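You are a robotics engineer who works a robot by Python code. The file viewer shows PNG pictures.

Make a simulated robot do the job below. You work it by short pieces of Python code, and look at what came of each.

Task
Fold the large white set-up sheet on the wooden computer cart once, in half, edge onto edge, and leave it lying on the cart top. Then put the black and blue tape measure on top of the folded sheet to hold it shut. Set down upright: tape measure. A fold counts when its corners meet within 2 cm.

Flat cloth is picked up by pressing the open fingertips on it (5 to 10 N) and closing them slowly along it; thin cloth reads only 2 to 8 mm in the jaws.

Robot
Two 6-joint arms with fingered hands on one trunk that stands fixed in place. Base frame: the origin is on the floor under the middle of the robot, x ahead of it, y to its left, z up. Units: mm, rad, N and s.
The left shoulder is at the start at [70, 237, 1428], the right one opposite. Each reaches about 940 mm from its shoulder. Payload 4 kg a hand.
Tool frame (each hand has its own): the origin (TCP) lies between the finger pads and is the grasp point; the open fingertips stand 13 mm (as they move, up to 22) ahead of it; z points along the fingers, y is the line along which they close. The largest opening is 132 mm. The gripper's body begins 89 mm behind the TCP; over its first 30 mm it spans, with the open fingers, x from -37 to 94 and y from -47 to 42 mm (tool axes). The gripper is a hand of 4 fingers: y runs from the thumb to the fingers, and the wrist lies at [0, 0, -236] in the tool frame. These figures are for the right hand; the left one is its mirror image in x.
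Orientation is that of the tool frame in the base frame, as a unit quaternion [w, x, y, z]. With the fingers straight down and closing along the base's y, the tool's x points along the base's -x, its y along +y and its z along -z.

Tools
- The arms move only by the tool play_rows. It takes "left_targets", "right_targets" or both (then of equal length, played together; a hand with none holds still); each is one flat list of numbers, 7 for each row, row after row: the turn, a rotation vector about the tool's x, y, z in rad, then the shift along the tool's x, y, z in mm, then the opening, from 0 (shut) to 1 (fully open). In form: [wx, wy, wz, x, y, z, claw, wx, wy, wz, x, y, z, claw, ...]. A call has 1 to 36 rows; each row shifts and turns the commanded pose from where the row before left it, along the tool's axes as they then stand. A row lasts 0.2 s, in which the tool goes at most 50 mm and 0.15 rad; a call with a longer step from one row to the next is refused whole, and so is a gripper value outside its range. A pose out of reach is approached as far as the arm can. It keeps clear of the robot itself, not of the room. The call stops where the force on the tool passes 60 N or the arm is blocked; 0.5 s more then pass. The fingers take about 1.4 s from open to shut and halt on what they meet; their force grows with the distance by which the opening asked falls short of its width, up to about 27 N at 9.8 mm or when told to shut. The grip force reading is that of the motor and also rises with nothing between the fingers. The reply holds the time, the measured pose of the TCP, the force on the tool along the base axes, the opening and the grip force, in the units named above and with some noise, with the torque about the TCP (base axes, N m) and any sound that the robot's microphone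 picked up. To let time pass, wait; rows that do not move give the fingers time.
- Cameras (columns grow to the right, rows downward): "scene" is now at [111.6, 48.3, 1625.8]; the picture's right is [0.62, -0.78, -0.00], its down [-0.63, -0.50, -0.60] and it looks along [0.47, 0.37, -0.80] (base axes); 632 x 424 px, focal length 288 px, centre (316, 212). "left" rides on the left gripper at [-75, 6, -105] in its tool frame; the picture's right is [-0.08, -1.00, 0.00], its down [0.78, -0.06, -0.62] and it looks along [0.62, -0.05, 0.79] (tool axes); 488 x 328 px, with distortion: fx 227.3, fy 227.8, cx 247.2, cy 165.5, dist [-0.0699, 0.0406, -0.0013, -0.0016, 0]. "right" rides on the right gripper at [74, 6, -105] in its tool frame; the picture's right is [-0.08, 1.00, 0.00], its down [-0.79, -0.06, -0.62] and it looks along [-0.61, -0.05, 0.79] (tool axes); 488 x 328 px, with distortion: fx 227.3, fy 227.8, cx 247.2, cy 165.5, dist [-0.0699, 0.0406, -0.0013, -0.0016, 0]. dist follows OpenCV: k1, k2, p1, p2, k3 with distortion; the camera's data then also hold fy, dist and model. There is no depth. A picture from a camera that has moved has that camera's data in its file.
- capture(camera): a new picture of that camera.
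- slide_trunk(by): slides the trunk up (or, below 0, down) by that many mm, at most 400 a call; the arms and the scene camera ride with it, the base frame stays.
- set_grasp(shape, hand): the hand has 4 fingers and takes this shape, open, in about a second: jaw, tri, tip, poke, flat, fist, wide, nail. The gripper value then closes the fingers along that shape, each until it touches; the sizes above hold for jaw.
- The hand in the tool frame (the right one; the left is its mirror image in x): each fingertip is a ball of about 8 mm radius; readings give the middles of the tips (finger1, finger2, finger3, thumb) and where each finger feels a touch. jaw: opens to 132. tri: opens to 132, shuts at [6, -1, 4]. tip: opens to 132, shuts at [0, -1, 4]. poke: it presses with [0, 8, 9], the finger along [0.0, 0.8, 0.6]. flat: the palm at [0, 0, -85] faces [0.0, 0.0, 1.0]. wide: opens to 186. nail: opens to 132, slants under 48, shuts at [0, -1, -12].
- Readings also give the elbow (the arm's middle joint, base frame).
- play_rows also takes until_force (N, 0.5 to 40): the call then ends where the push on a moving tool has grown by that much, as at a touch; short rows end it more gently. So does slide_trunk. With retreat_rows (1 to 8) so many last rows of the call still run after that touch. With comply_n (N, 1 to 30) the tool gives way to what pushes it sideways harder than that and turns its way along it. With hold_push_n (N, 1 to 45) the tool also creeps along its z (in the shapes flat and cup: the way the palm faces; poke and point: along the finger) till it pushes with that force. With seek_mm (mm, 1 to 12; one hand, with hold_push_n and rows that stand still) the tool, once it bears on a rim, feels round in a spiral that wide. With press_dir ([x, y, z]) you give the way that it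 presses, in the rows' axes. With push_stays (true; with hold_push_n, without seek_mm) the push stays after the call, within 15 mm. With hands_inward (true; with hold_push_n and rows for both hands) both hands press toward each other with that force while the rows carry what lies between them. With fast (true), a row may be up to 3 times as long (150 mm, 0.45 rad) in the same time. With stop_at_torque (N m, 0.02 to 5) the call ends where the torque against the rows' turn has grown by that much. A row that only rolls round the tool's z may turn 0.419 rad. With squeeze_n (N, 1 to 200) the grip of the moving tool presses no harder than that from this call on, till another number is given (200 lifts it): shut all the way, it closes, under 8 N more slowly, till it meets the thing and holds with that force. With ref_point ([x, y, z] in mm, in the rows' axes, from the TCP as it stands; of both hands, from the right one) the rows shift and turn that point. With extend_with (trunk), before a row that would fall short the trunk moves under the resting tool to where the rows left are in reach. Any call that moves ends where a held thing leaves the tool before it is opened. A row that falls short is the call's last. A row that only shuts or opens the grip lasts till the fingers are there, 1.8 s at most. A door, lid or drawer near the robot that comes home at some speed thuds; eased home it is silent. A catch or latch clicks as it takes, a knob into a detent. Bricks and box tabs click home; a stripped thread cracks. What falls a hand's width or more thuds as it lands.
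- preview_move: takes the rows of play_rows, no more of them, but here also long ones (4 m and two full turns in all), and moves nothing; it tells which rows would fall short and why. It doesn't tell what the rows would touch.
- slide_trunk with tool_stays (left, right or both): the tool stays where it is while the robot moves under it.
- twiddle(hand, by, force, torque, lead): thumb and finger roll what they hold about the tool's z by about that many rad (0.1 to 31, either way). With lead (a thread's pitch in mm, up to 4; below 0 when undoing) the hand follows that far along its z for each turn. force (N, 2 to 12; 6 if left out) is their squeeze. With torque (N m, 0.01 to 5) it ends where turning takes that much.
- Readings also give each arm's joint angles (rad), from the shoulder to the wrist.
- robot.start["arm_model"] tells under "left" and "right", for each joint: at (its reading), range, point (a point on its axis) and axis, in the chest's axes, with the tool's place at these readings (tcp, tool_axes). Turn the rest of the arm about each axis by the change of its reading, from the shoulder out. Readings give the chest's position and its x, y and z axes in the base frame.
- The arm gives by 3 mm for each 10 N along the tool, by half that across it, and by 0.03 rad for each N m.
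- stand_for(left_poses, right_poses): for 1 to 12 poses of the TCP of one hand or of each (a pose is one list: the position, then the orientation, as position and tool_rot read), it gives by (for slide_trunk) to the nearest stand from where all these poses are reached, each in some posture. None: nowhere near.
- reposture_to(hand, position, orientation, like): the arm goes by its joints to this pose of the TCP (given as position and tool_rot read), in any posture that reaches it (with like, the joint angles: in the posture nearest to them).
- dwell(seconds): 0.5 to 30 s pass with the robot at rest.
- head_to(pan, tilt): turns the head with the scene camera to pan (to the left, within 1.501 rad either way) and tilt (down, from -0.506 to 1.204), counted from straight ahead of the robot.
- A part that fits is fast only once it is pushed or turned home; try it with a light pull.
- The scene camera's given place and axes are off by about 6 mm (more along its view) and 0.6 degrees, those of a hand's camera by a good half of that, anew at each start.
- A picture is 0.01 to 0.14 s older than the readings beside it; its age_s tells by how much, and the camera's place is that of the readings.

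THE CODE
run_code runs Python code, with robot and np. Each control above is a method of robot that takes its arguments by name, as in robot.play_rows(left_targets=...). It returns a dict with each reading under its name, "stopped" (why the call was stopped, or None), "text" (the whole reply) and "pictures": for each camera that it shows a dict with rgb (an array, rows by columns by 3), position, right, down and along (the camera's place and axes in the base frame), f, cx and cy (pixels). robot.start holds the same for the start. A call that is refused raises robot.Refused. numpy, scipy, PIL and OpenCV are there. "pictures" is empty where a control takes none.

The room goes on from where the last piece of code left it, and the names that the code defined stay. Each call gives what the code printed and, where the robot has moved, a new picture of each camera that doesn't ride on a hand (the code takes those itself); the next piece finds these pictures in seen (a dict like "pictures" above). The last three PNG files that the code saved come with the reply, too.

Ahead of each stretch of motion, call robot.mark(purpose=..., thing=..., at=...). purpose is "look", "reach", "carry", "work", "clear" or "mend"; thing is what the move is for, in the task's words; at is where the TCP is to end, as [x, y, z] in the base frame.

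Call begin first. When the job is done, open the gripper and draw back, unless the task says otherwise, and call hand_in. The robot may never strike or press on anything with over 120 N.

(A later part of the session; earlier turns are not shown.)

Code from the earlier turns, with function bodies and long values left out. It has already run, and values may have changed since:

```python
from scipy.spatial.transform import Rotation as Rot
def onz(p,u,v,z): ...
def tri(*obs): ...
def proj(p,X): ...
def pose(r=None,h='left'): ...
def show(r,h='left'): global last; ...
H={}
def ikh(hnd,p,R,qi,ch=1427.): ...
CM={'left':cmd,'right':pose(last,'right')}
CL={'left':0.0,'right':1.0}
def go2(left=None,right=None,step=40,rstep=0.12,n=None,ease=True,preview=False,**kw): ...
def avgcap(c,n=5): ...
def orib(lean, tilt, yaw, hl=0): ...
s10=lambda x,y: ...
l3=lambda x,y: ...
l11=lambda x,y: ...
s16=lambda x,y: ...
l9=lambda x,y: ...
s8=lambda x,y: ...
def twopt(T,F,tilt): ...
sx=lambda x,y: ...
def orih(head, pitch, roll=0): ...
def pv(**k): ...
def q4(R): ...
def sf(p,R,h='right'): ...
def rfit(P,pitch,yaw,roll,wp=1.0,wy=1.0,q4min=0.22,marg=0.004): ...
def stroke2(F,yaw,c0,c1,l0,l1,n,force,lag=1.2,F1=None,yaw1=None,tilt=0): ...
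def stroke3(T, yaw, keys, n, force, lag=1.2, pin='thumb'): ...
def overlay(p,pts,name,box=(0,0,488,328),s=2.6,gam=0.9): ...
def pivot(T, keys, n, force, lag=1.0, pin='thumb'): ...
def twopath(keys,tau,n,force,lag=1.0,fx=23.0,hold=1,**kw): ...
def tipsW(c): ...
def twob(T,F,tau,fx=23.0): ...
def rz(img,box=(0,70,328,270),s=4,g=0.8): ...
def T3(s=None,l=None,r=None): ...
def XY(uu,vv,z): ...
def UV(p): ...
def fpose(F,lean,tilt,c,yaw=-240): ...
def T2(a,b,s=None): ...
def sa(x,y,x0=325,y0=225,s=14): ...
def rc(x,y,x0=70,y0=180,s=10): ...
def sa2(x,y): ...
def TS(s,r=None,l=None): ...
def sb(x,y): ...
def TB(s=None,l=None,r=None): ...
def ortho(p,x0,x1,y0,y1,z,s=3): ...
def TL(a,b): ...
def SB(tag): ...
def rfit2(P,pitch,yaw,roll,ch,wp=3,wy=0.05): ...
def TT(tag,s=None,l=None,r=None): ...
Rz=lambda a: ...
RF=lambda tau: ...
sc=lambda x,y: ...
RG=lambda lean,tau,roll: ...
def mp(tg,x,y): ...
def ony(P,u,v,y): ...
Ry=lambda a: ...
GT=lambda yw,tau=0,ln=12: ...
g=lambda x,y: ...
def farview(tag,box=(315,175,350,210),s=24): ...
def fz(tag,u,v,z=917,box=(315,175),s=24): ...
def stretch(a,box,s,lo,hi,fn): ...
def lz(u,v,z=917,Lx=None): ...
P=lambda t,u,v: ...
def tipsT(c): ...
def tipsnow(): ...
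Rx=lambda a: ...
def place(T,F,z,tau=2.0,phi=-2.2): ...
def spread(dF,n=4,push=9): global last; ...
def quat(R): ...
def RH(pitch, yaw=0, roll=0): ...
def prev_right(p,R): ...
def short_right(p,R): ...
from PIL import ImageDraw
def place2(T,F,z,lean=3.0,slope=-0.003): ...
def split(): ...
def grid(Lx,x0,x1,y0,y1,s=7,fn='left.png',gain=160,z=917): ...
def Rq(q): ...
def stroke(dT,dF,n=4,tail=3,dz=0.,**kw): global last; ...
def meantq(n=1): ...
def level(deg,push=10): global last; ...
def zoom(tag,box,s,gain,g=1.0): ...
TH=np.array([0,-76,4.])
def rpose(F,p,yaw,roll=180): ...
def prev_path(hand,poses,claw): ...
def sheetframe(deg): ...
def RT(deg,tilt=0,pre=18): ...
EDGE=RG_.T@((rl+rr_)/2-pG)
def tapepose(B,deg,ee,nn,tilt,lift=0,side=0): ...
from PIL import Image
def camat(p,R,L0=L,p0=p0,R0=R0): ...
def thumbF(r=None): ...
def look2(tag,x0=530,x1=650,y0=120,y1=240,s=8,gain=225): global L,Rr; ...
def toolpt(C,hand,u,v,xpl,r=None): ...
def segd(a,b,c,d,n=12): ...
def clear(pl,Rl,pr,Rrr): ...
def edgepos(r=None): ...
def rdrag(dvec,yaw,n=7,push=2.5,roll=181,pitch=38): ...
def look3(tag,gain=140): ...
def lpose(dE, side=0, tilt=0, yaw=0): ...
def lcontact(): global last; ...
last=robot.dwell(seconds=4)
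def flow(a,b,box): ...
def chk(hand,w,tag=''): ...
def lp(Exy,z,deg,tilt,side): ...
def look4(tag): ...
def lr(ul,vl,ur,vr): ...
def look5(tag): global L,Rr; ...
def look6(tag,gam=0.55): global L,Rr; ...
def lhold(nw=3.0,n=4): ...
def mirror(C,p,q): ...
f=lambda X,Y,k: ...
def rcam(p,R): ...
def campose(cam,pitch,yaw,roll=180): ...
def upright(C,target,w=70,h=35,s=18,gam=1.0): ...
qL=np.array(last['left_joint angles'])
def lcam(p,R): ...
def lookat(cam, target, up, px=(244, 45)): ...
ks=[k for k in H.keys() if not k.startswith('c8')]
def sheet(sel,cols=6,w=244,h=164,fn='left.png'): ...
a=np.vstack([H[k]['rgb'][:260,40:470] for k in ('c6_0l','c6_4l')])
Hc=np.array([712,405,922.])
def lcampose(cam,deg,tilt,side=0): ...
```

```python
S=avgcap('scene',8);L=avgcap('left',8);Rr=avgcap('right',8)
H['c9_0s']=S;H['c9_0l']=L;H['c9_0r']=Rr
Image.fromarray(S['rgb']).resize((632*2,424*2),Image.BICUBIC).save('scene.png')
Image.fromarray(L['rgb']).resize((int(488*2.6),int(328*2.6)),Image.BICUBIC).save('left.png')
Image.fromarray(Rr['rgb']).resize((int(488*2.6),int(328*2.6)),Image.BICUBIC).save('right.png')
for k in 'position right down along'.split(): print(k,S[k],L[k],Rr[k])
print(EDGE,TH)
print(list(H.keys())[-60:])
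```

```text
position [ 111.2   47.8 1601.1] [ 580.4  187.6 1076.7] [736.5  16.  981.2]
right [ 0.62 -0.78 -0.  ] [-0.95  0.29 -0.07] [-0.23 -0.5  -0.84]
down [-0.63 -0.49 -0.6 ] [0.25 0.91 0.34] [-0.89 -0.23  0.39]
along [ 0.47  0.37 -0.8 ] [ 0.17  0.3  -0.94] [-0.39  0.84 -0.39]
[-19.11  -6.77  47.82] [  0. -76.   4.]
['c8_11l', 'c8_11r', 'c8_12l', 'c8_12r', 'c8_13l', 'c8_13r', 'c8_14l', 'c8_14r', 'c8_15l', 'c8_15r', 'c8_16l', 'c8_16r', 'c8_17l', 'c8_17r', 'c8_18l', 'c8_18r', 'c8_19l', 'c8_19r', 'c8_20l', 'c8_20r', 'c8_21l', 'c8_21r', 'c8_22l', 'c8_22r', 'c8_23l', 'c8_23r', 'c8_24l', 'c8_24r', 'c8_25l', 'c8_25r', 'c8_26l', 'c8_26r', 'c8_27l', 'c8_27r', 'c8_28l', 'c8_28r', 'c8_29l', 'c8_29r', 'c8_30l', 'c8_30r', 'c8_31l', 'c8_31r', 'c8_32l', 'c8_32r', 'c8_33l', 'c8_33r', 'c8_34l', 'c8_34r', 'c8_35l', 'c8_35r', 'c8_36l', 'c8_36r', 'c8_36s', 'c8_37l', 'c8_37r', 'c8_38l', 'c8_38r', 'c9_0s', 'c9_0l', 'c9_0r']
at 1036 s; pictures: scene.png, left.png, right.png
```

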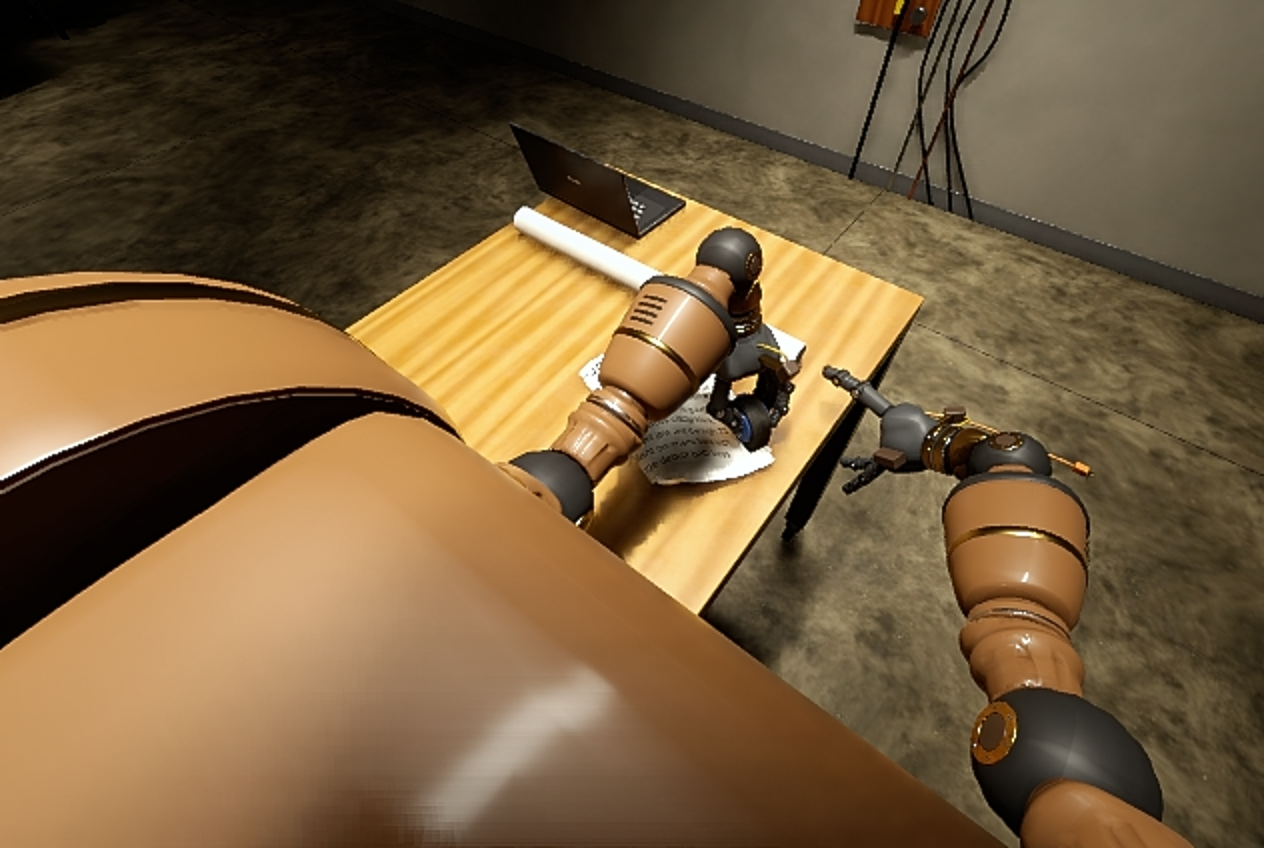

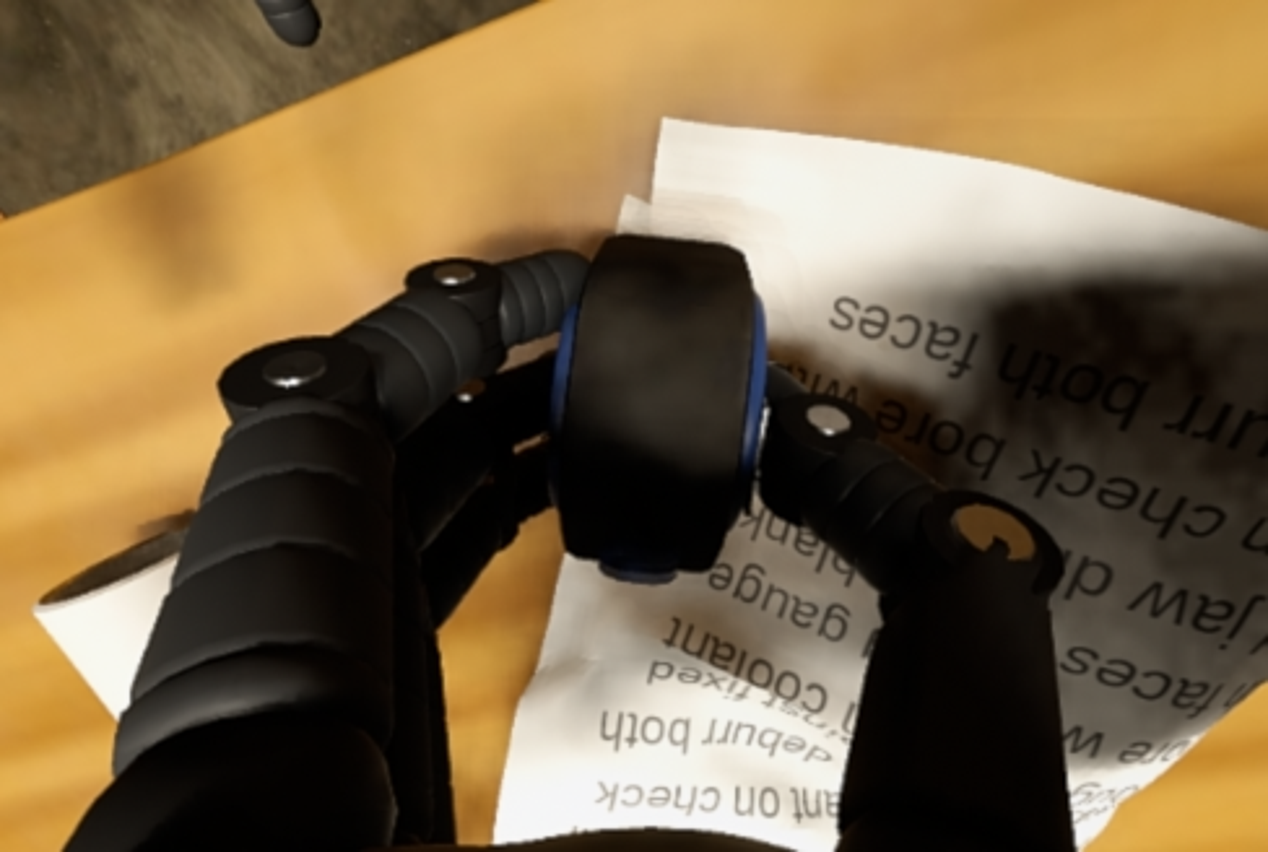

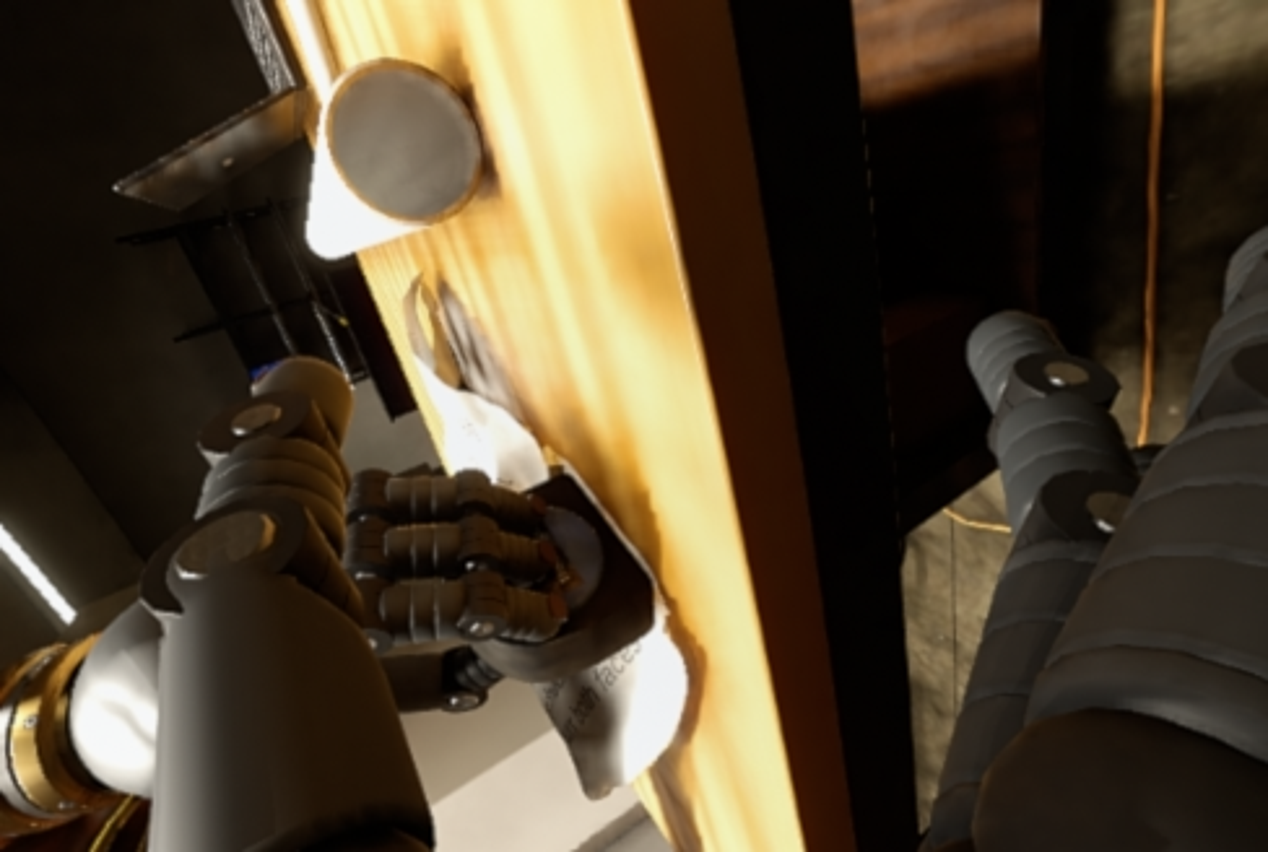

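```python
print(last['left_fingertips'],last['left_opening'] if 'left_opening' in last else [k for k in last.keys()])
qL=np.array(last['left_joints']) if 'left_joints' in last else qL
tipsO=np.array([[23,40,5],[0,40,5],[-23,40,5],[0,-42,4]])
for cam,deg,tilt in [((720,270,1060),0,45),((740,280,1070),-10,40),((735,300,1085),-10,35),((720,300,1080),0,35),((700,330,1080),10,30),((700,330,1080),20,30),((720,340,1090),10,25)]:
    w=lcampose(cam,deg,tilt);chk('left',w,str((cam,deg,tilt)))
    print('   tips',(w[0]+tipsO@w[1].T).round(0).tolist())
    print('   px',proj(lcam(w) if False else dict(L,position=np.array(cam,float),right=w[1]@np.array([-0.08,-1,0]),down=w[1]@np.array([0.78,-0.06,-0.62]),along=w[1]@np.array([0.62,-0.05,0.79])),[[725,410,920],[702,405,916]]).round(0).tolist())
```

```text
[[-22.8, 17.8, 4.4], [0.4, 18.3, 5.7], [22.7, 18.5, 5.3], [-0.2, -25.6, 2.9]] ['stopped', 'text', 't', 'left_position', 'left_tool_rot', 'left_wrist_force', 'left_wrist_torque', 'left_finger_gap', 'left_grip_force', 'left_shape', 'left_fingertips', 'left_touch', 'left_joint angles', 'left_elbow', 'right_position', 'right_tool_rot', 'right_wrist_force', 'right_wrist_torque', 'right_finger_gap', 'right_grip_force', 'right_shape', 'right_fingertips', 'right_joint angles', 'right_elbow', "right joints allow a turn about the tool's z of", 'trunk travel left (down, up)', 'chest position', 'chest axes', 'head pan, tilt', 'pictures']
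((720, 270, 1060), 0, 45) [ 725.  385. 1000.] err 0.0 [ 0.85  0.07  0.    0.87 -0.42 -1.58 -0.11] m 0.383
   tips [[765.0, 405.0, 1010.0], [765.0, 385.0, 1000.0], [765.0, 364.0, 989.0], [684.0, 388.0, 993.0]]
   px [[259.0, 83.0], [288.0, 79.0]]
((740, 280, 1070), -10, 40) [ 726.  388. 1001.] err 0.0 [ 0.93  0.1   0.    0.73 -0.33 -1.6   0.06] m 0.436
   tips [[762.0, 416.0, 1009.0], [766.0, 395.0, 1000.0], [769.0, 374.0, 991.0], [685.0, 384.0, 993.0]]
   px [[255.0, 88.0], [284.0, 87.0]]
((735, 300, 1085), -10, 35) [ 722.  402. 1006.] err 0.0 [ 0.92  0.15  0.    0.8  -0.21 -1.63  0.02] m 0.485
   tips [[758.0, 431.0, 1012.0], [762.0, 409.0, 1006.0], [766.0, 387.0, 999.0], [681.0, 397.0, 998.0]]
   px [[255.0, 77.0], [283.0, 77.0]]
((720, 300, 1080), 0, 35) [ 725.  402. 1001.] err 0.0 [ 0.87  0.16  0.    0.86 -0.18 -1.6  -0.15] m 0.483
   tips [[765.0, 425.0, 1007.0], [765.0, 403.0, 1001.0], [765.0, 381.0, 994.0], [684.0, 405.0, 993.0]]
   px [[259.0, 81.0], [289.0, 76.0]]
((700, 330, 1080), 10, 30) [721. 423. 993.] err 0.0 [ 0.85  0.24  0.    0.88 -0.   -1.57 -0.35] m 0.554
   tips [[765.0, 438.0, 997.0], [761.0, 416.0, 992.0], [757.0, 394.0, 987.0], [681.0, 432.0, 985.0]]
   px [[252.0, 71.0], [283.0, 61.0]]
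((700, 330, 1080), 20, 30) [737. 418. 993.] err 0.0 [ 0.89  0.23  0.    0.8   0.02 -1.51 -0.53] m 0.561
   tips [[783.0, 425.0, 997.0], [775.0, 404.0, 992.0], [768.0, 383.0, 987.0], [699.0, 434.0, 985.0]]
   px [[271.0, 74.0], [302.0, 58.0]]
((720, 340, 1090), 10, 25) [740. 425. 995.] err 0.0 [ 0.99  0.25  0.    0.63  0.07 -1.49 -0.39] m 0.611
   tips [[784.0, 441.0, 997.0], [780.0, 418.0, 994.0], [776.0, 396.0, 991.0], [700.0, 433.0, 987.0]]
   px [[276.0, 73.0], [307.0, 63.0]]
at 1036 s; pictures: none, as the robot has not moved
```

```python
p0,R0=pose(last,'left')
robot.mark(purpose='clear',thing='tape measure',at=[float(p0[0]),float(p0[1]),float(p0[2]+66)])
CM['left']=(p0,R0)
last=go2(left=[(p0+[0,0,0.8],R0,0.0)],n=2)
print(last['left_wrist_force'],last['left_finger_gap'])
```

```text
t 1036.1 stopped None
  position [599.3, 221.8, 954.3]
  tool_rot [0.129, 0.819, 0.55, -0.102]
  wrist_force [1.0, -2.0, 3.0]
  wrist_torque [0.04, 0.03, 0.03]
  finger_gap 27.9
  grip_force 27.8
  fingertips [[-22.8, 17.8, 4.4], [0.4, 18.3, 5.7], [22.7, 18.5, 5.3], [-0.2, -25.6, 2.9]]
  joint angles [0.508, 0.134, 0.0, 1.363, 0.469, -1.89, -0.311]
  chest [-0.2, -1.5, 1402.4]
  > left_touch: [[-23.8, 12.0, 5.9], [-0.3, 12.3, 5.2], [22.7, 11.6, 3.8], [0.7, -19.8, 3.0]]
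  > left joints allow a turn about the tool's z of: [2.618, -3.316]
[1.0, -2.0, 3.0] 27.9
at 1036 s; pictures: scene
```

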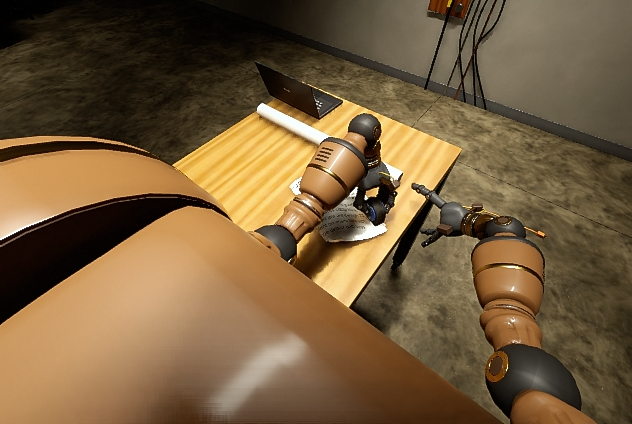

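```python
pc,Rc=CM['left']
up=Rc.T@np.array([0,0,1.])
rows=[0,0,0,*(up*0.7),0.0]+[0,0,0,0,0,0,0.0]+[0,0,0,0,0,0,0.55]
r=robot.play_rows(left_targets=[float(v) for v in rows]);show(r,'left');last=r
CM['left']=(pc+[0,0,0.7],Rc);CL['left']=0.55
look6('c9_1')
```

```text
t 1037.8 stopped None
  position [598.6, 223.2, 953.9]
  tool_rot [0.129, 0.819, 0.55, -0.102]
  wrist_force [-0.7, -0.3, -0.3]
  wrist_torque [-0.01, 0.02, 0.01]
  finger_gap 71.8
  grip_force 0.1
  fingertips [[-23.2, 43.8, 5.7], [-0.2, 44.1, 5.0], [23.1, 43.8, 5.1], [0.3, -46.2, 3.1]]
  joint angles [0.504, 0.136, 0.0, 1.363, 0.471, -1.888, -0.312]
  chest [0.2, -0.1, 1401.9]
  > left joints allow a turn about the tool's z of: [2.618, -3.316]
at 1038 s; pictures: scene, left.png, right.png, scene.png
```

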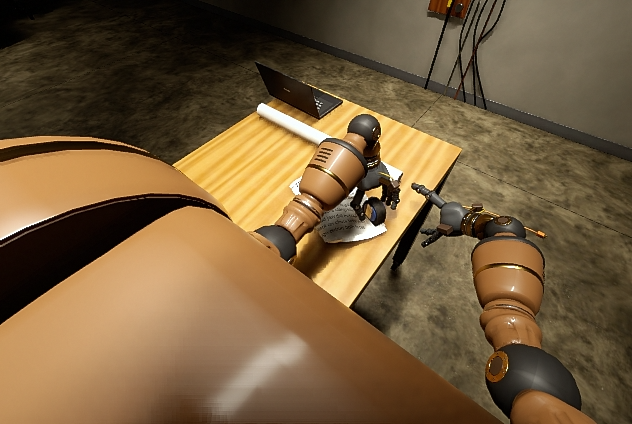

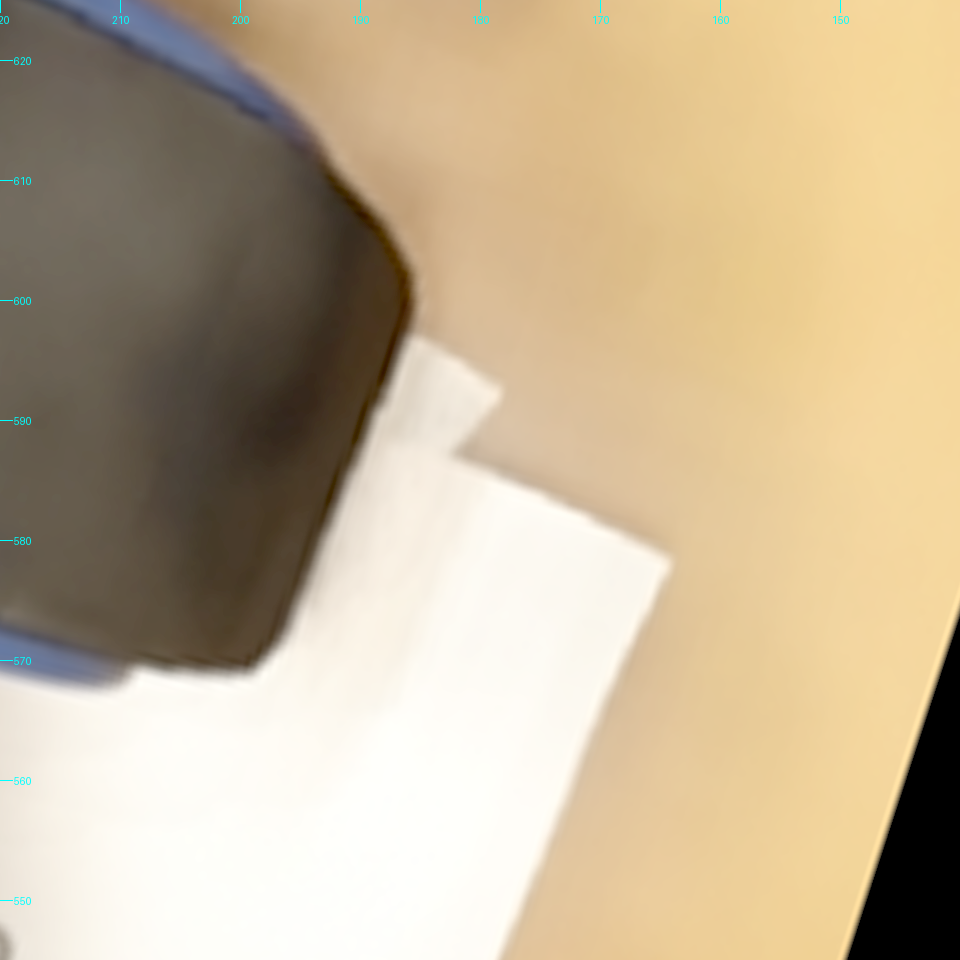

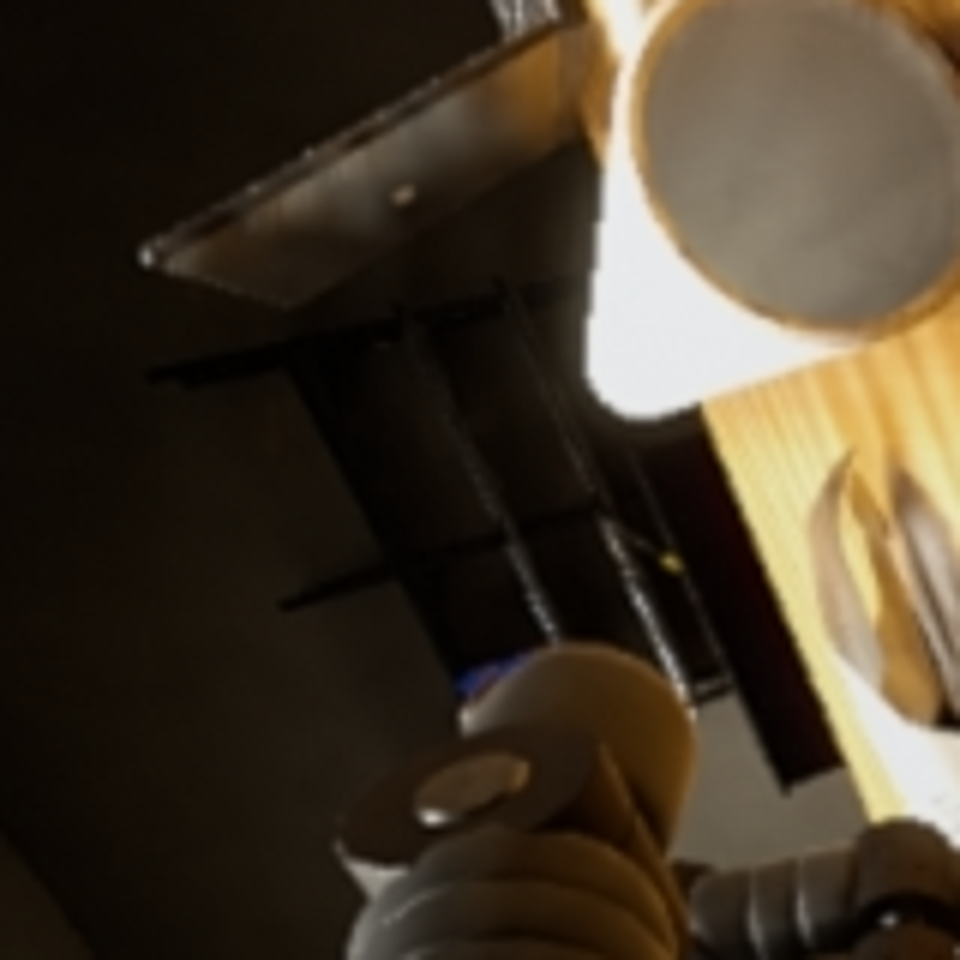

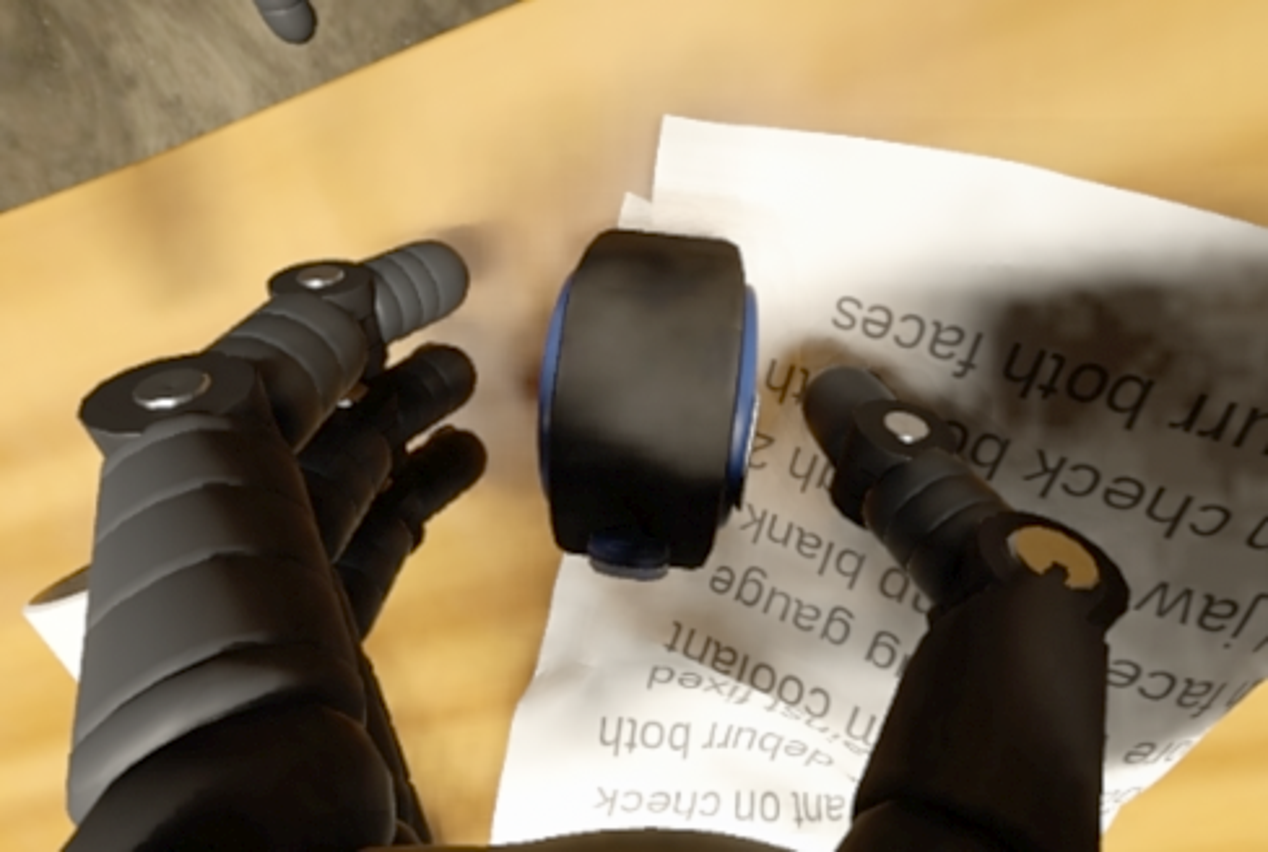

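```python
pc,Rc=CM['left']
w=lcampose((720,300,1085),0,35)
robot.mark(purpose='look',thing='header corners of the set-up sheet',at=[float(v) for v in w[0]])
way=[(pc+[0,-2,62],Rc,0.55),(np.array([640,290,1035.]),lcampose((0,0,0),14,14)[1],0.55),(w[0],w[1],0.55)]
PP=go2(left=way,preview=True)
last=go2(left=way)
L=avgcap('left',8);Rr=avgcap('right',8);S=avgcap('scene',8);H['c9_2l']=L;H['c9_2r']=Rr;H['c9_2s']=S
Image.fromarray(L['rgb']).resize((int(488*2.6),int(328*2.6)),Image.BICUBIC).save('left.png')
Image.fromarray(Rr['rgb']).resize((int(488*2.6),int(328*2.6)),Image.BICUBIC).save('right.png')
Image.fromarray(S['rgb'][130:290,260:440]).resize((180*6,160*6),Image.BICUBIC).save('scene.png')
```

```text
10 rows left hand would fall short: row 3 (row 3: joint 5 at its end (1 is at the shoulder); short by 10.0 mm and 0.017 rad; another posture of the arm reaches the last pose; with extend_with the robot looks for a place from which the rows are in reach)
left fingertips at the last pose, as now bent (base frame): [[768.0, 382.0, 996.0], [768.0, 404.0, 1003.0], [768.0, 426.0, 1011.0], [678.0, 406.0, 997.0]]
t 1038.7 stopped None
  position [600.6, 221.9, 1010.5]
  tool_rot [0.125, 0.816, 0.557, -0.092]
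  wrist_force [-1.1, -0.8, -0.4]
  wrist_torque [0.0, 0.0, -0.01]
  finger_gap 71.9
  grip_force 0.0
  fingertips [[-23.2, 43.8, 5.7], [-0.2, 44.1, 5.0], [23.1, 43.8, 5.1], [0.3, -46.2, 3.1]]
  joint angles [0.546, 0.138, 0.0, 1.471, 0.475, -2.011, -0.239]
  chest [-0.1, -0.3, 1401.9]
  > left hand out of reach, approached as far as the arm can: row 3 (row 3: joint 5 at its end (1 is at the shoulder); short by 11.0 mm and 0.017 rad)
  > left joints allow a turn about the tool's z of: [2.618, -3.142]
at 1039 s; pictures: scene, left.png, right.png, scene.png
```

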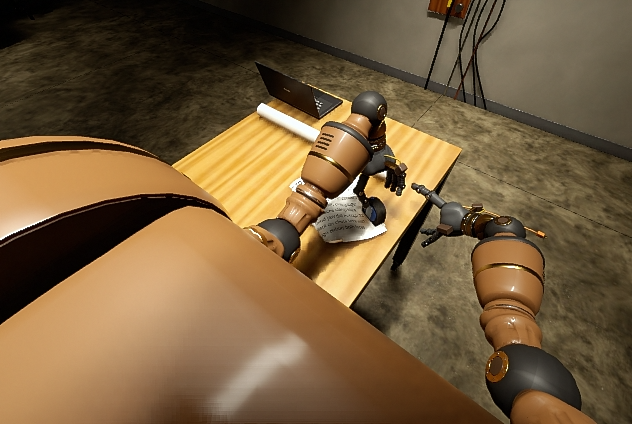

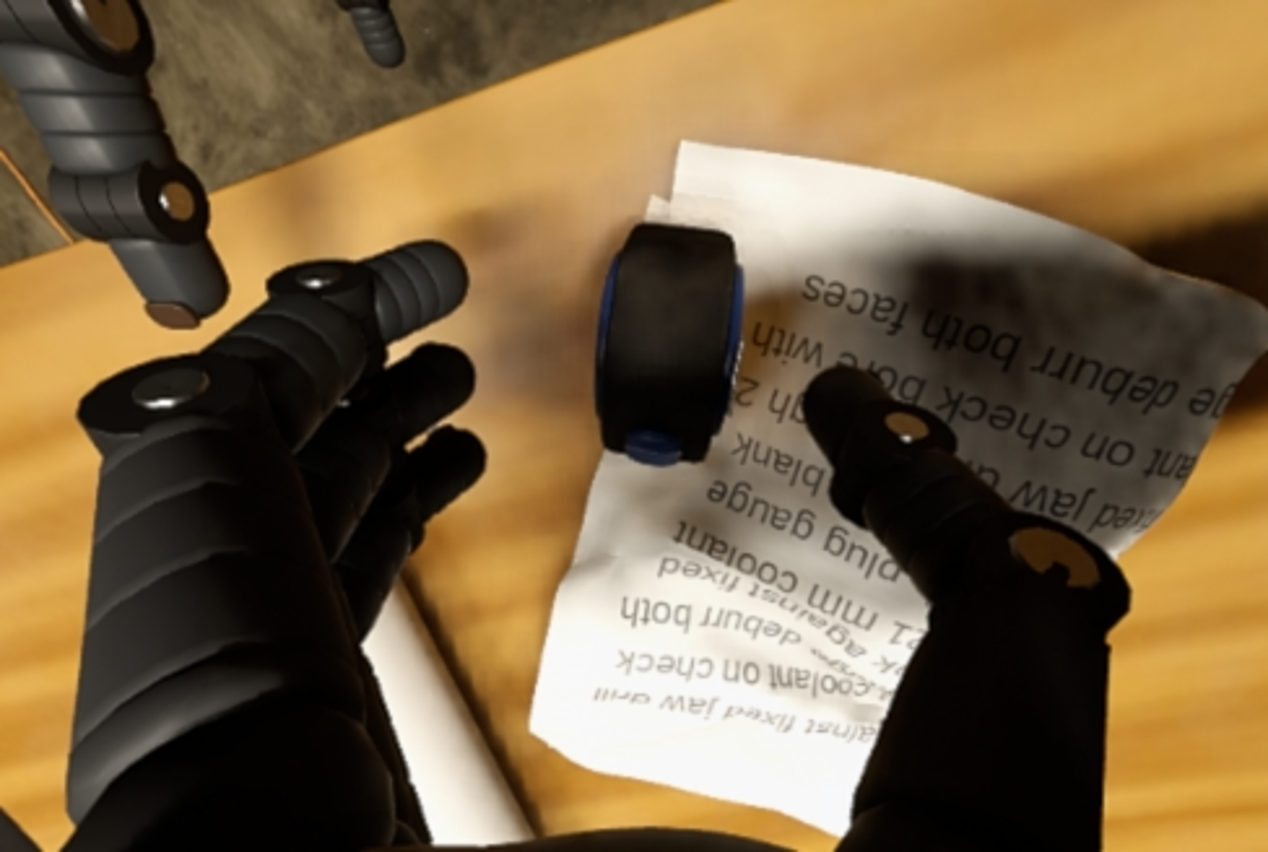

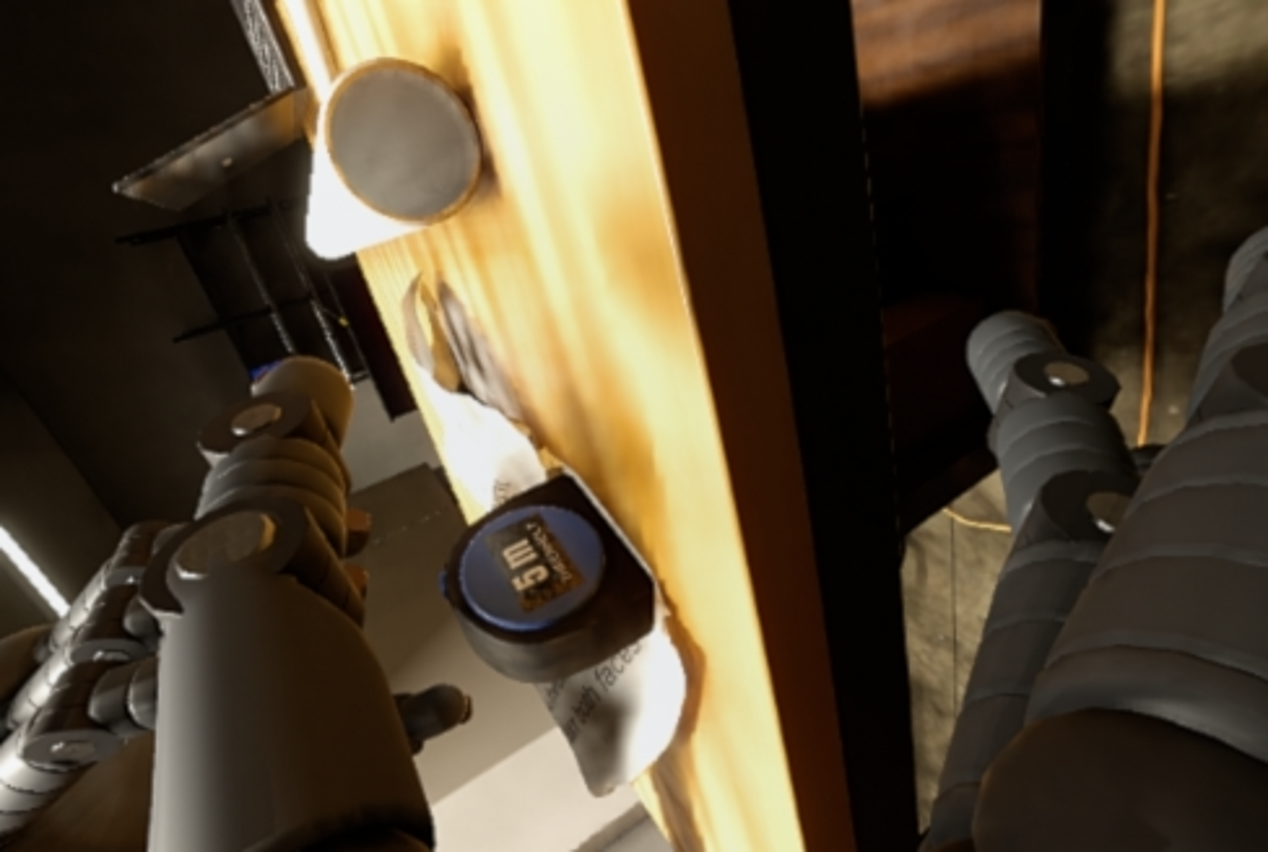

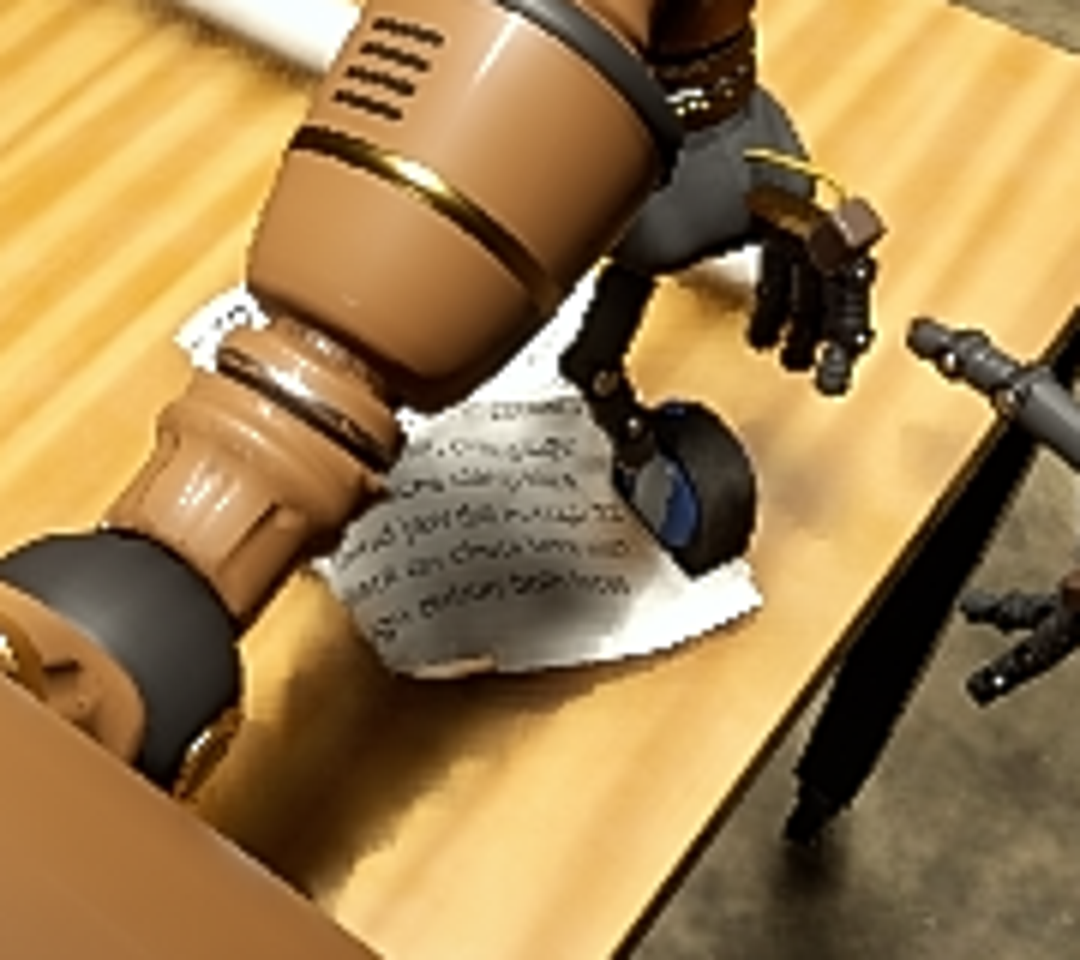

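```python
CM['left']=pose(last,'left');pc,Rc=CM['left']
way=[(np.array([618,262,1017.]),RT(20,13),0.55),(np.array([665,330,1018.]),RT(10,25),0.55),(w[0],w[1],0.55)]
for p_,R_,c_ in way: chk('left',(p_,R_))
PP=go2(left=way,preview=True)
```

```text
[ 618.  262. 1017.] err 0.0 [ 0.56  0.13  0.    1.49  0.25 -1.99 -0.3 ] m 0.356
 [ 665.  330. 1018.] err 0.0 [ 0.66  0.15  0.    1.33  0.03 -1.86 -0.25] m 0.405
 [ 725.  402. 1006.] err 0.0 [ 0.87  0.16  0.    0.87 -0.18 -1.61 -0.15] m 0.484
9 rows every row is in reach
left fingertips at the last pose, as now bent (base frame): [[769.0, 381.0, 998.0], [769.0, 403.0, 1005.0], [769.0, 425.0, 1012.0], [680.0, 405.0, 999.0]]
at 1039 s; pictures: scene
```

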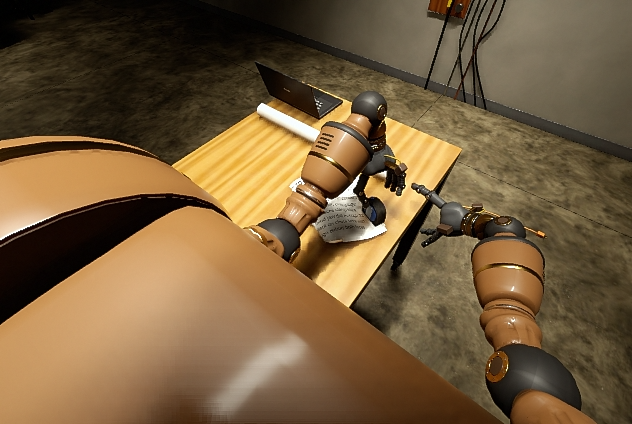

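```python
last=go2(left=way)
L=avgcap('left',8);Rr=avgcap('right',8);S=avgcap('scene',8);H['c9_3l']=L;H['c9_3r']=Rr;H['c9_3s']=S
Image.fromarray(L['rgb']).resize((int(488*2.6),int(328*2.6)),Image.BICUBIC).save('left.png')
Image.fromarray(Rr['rgb'][90:200,130:240]).resize((990,990),Image.BICUBIC).save('right.png')
Image.fromarray(L['rgb'][0:140,200:340]).resize((980,980),Image.BICUBIC).save('scene.png')
```

```text
t 1041.0 stopped None
  position [724.1, 402.7, 1006.7]
  tool_rot [-0.069, 0.703, 0.694, 0.139]
  wrist_force [0.6, 0.3, 0.1]
  wrist_torque [-0.01, -0.01, 0.01]
  finger_gap 71.9
  grip_force 0.0
  fingertips [[-23.2, 43.8, 5.7], [-0.2, 44.1, 5.0], [23.1, 43.8, 5.1], [0.3, -46.2, 3.1]]
  joint angles [0.876, 0.164, 0.0, 0.873, -0.176, -1.618, -0.15]
  chest [0.2, -0.3, 1401.9]
  > left joints allow a turn about the tool's z of: [2.793, -3.142]
at 1041 s; pictures: scene, left.png, right.png, scene.png
```

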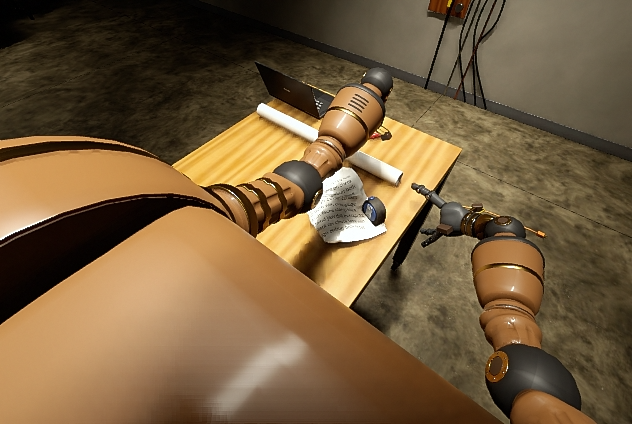

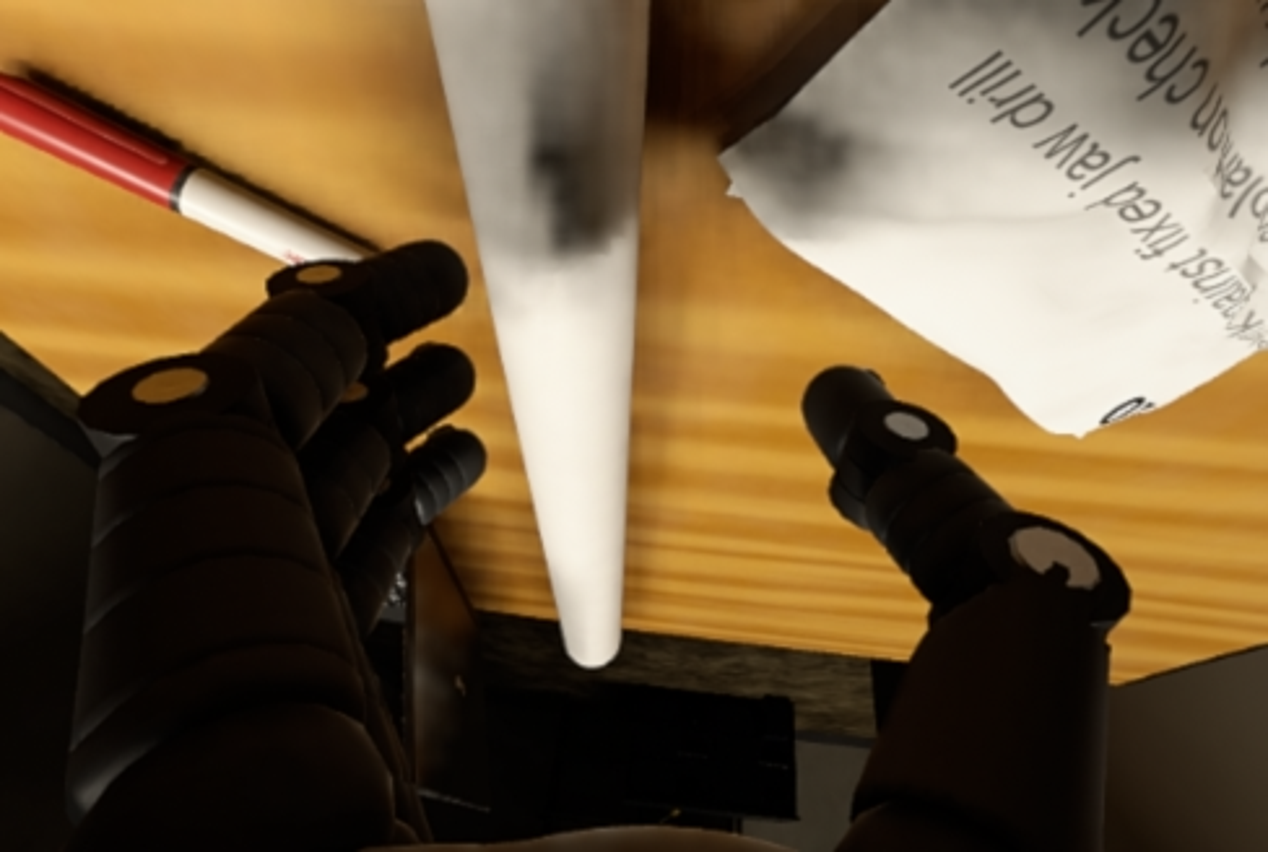

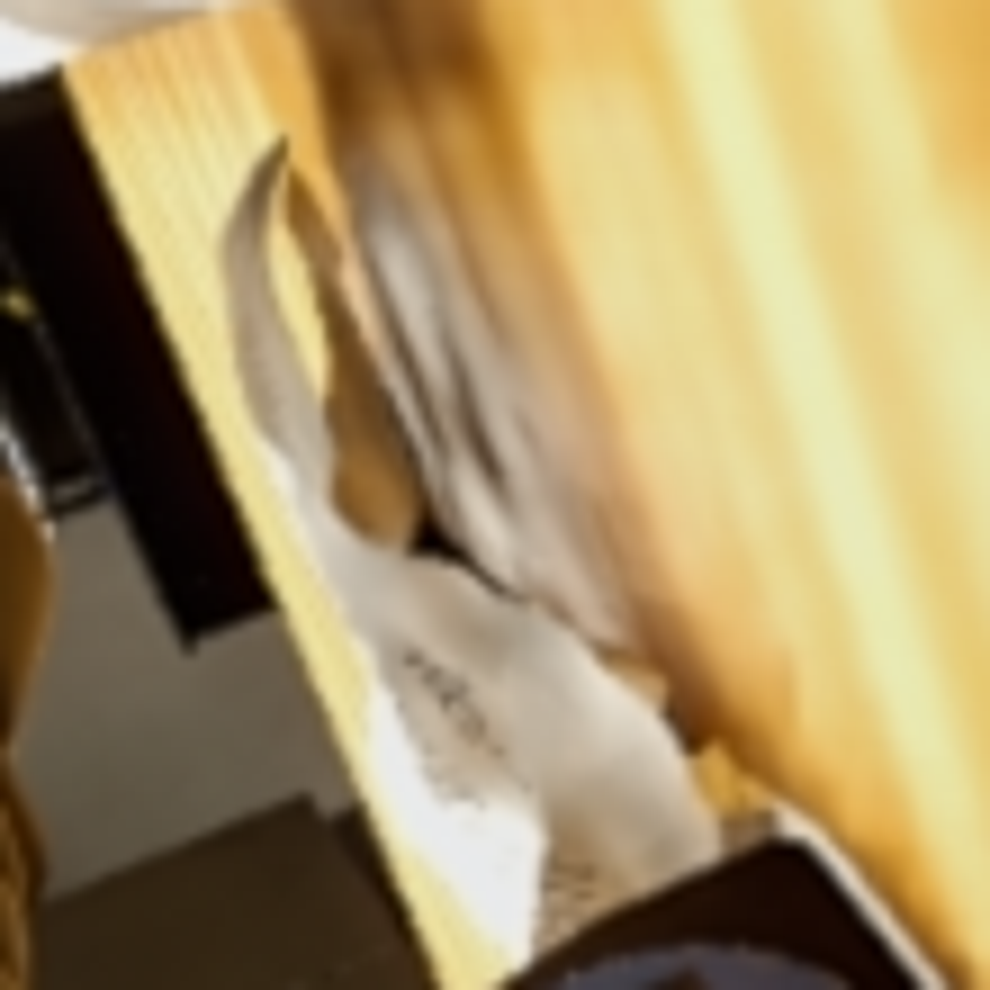

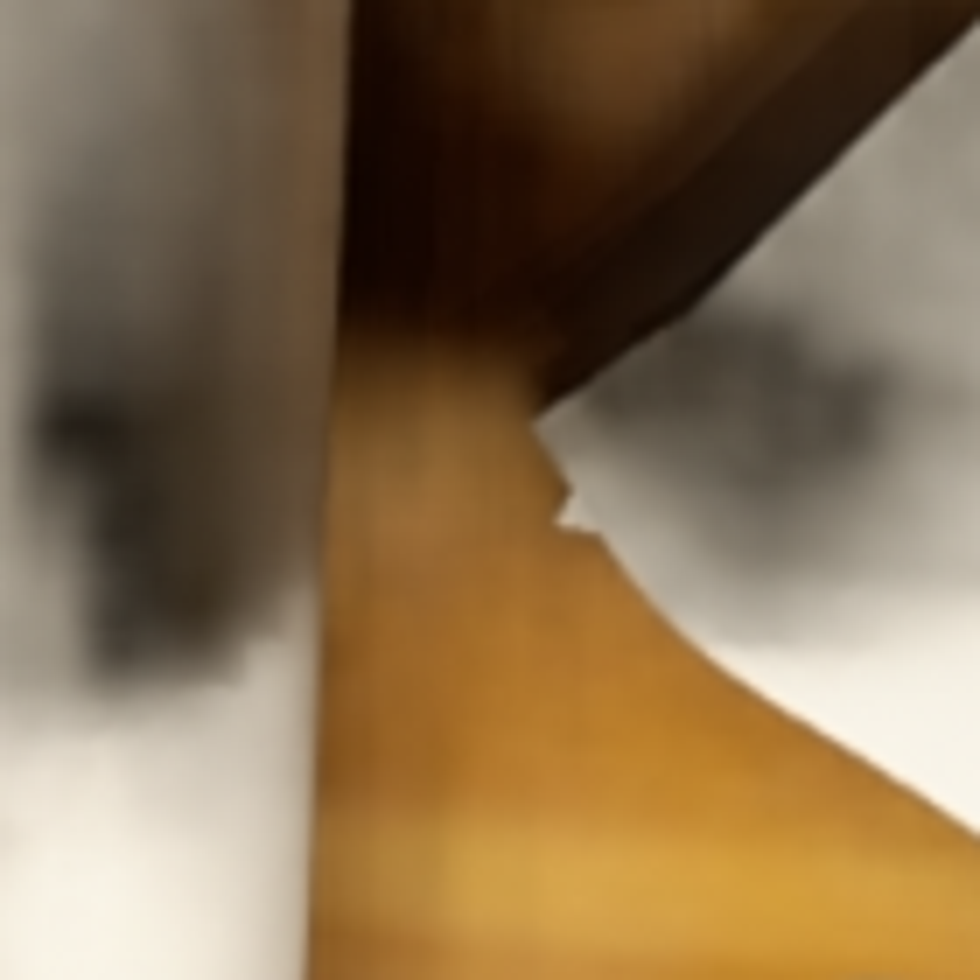

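```python
Rr2=dict(Rr);Rr2['position']=np.array(Rr['position'])+[3.5,0,0]
for name,ul,ur in [('B',(200+533/7-0.5,425/7-0.5),(130+287/9-.5,90+135/9-.5)),('Atip',(200+553/7-.5,524/7-.5),(130+290/9-.5,90+172/9-.5)),('Atip-alt',(200+553/7-.5,524/7-.5),(130+355/9-.5,90+160/9-.5))]:
    X,e=tri((L,*ul),(Rr2,*ur));print(name,X.round(1),np.round(e,1),'on915',onz(L,*ul,916).round(1),onz(Rr2,*ur,916).round(1))
g=lambda a,gm:np.clip(255*(a/255.)**gm,0,255).astype(np.uint8)
Image.fromarray(g(L['rgb'][0:100,240:380].astype(float),0.4)).resize((1260,900),Image.BICUBIC).save('left.png')
o=ortho(L,620,760,320,480,918,6)
im=Image.fromarray(g(o.astype(float),0.5));dr=ImageDraw.Draw(im)
for x in range(620,761,20): dr.text((4,(760-x)*6-5),str(x),fill=(0,255,255))
for y in range(320,481,20): dr.text(((480-y)*6-8,4),str(y),fill=(0,255,255))
im.save('right.png')
Image.fromarray(S['rgb'][150:260,290:410]).resize((120*9,110*9),Image.BICUBIC).save('scene.png')
```

```text
B [717.9 392.7 920.2] [2.9 2.9] on915 [714.9 394.9 916. ] [719.5 418.6 916. ]
Atip [712.6 404.1 920.1] [1.5 1.5] on915 [710.8 406.6 916. ] [712.4 430.3 916. ]
Atip-alt [711.3 412.3 907.1] [1. 1.] on915 [710.8 406.6 916. ] [715.6 364.4 916. ]
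at 1041 s; pictures: left.png, right.png, scene.png
```

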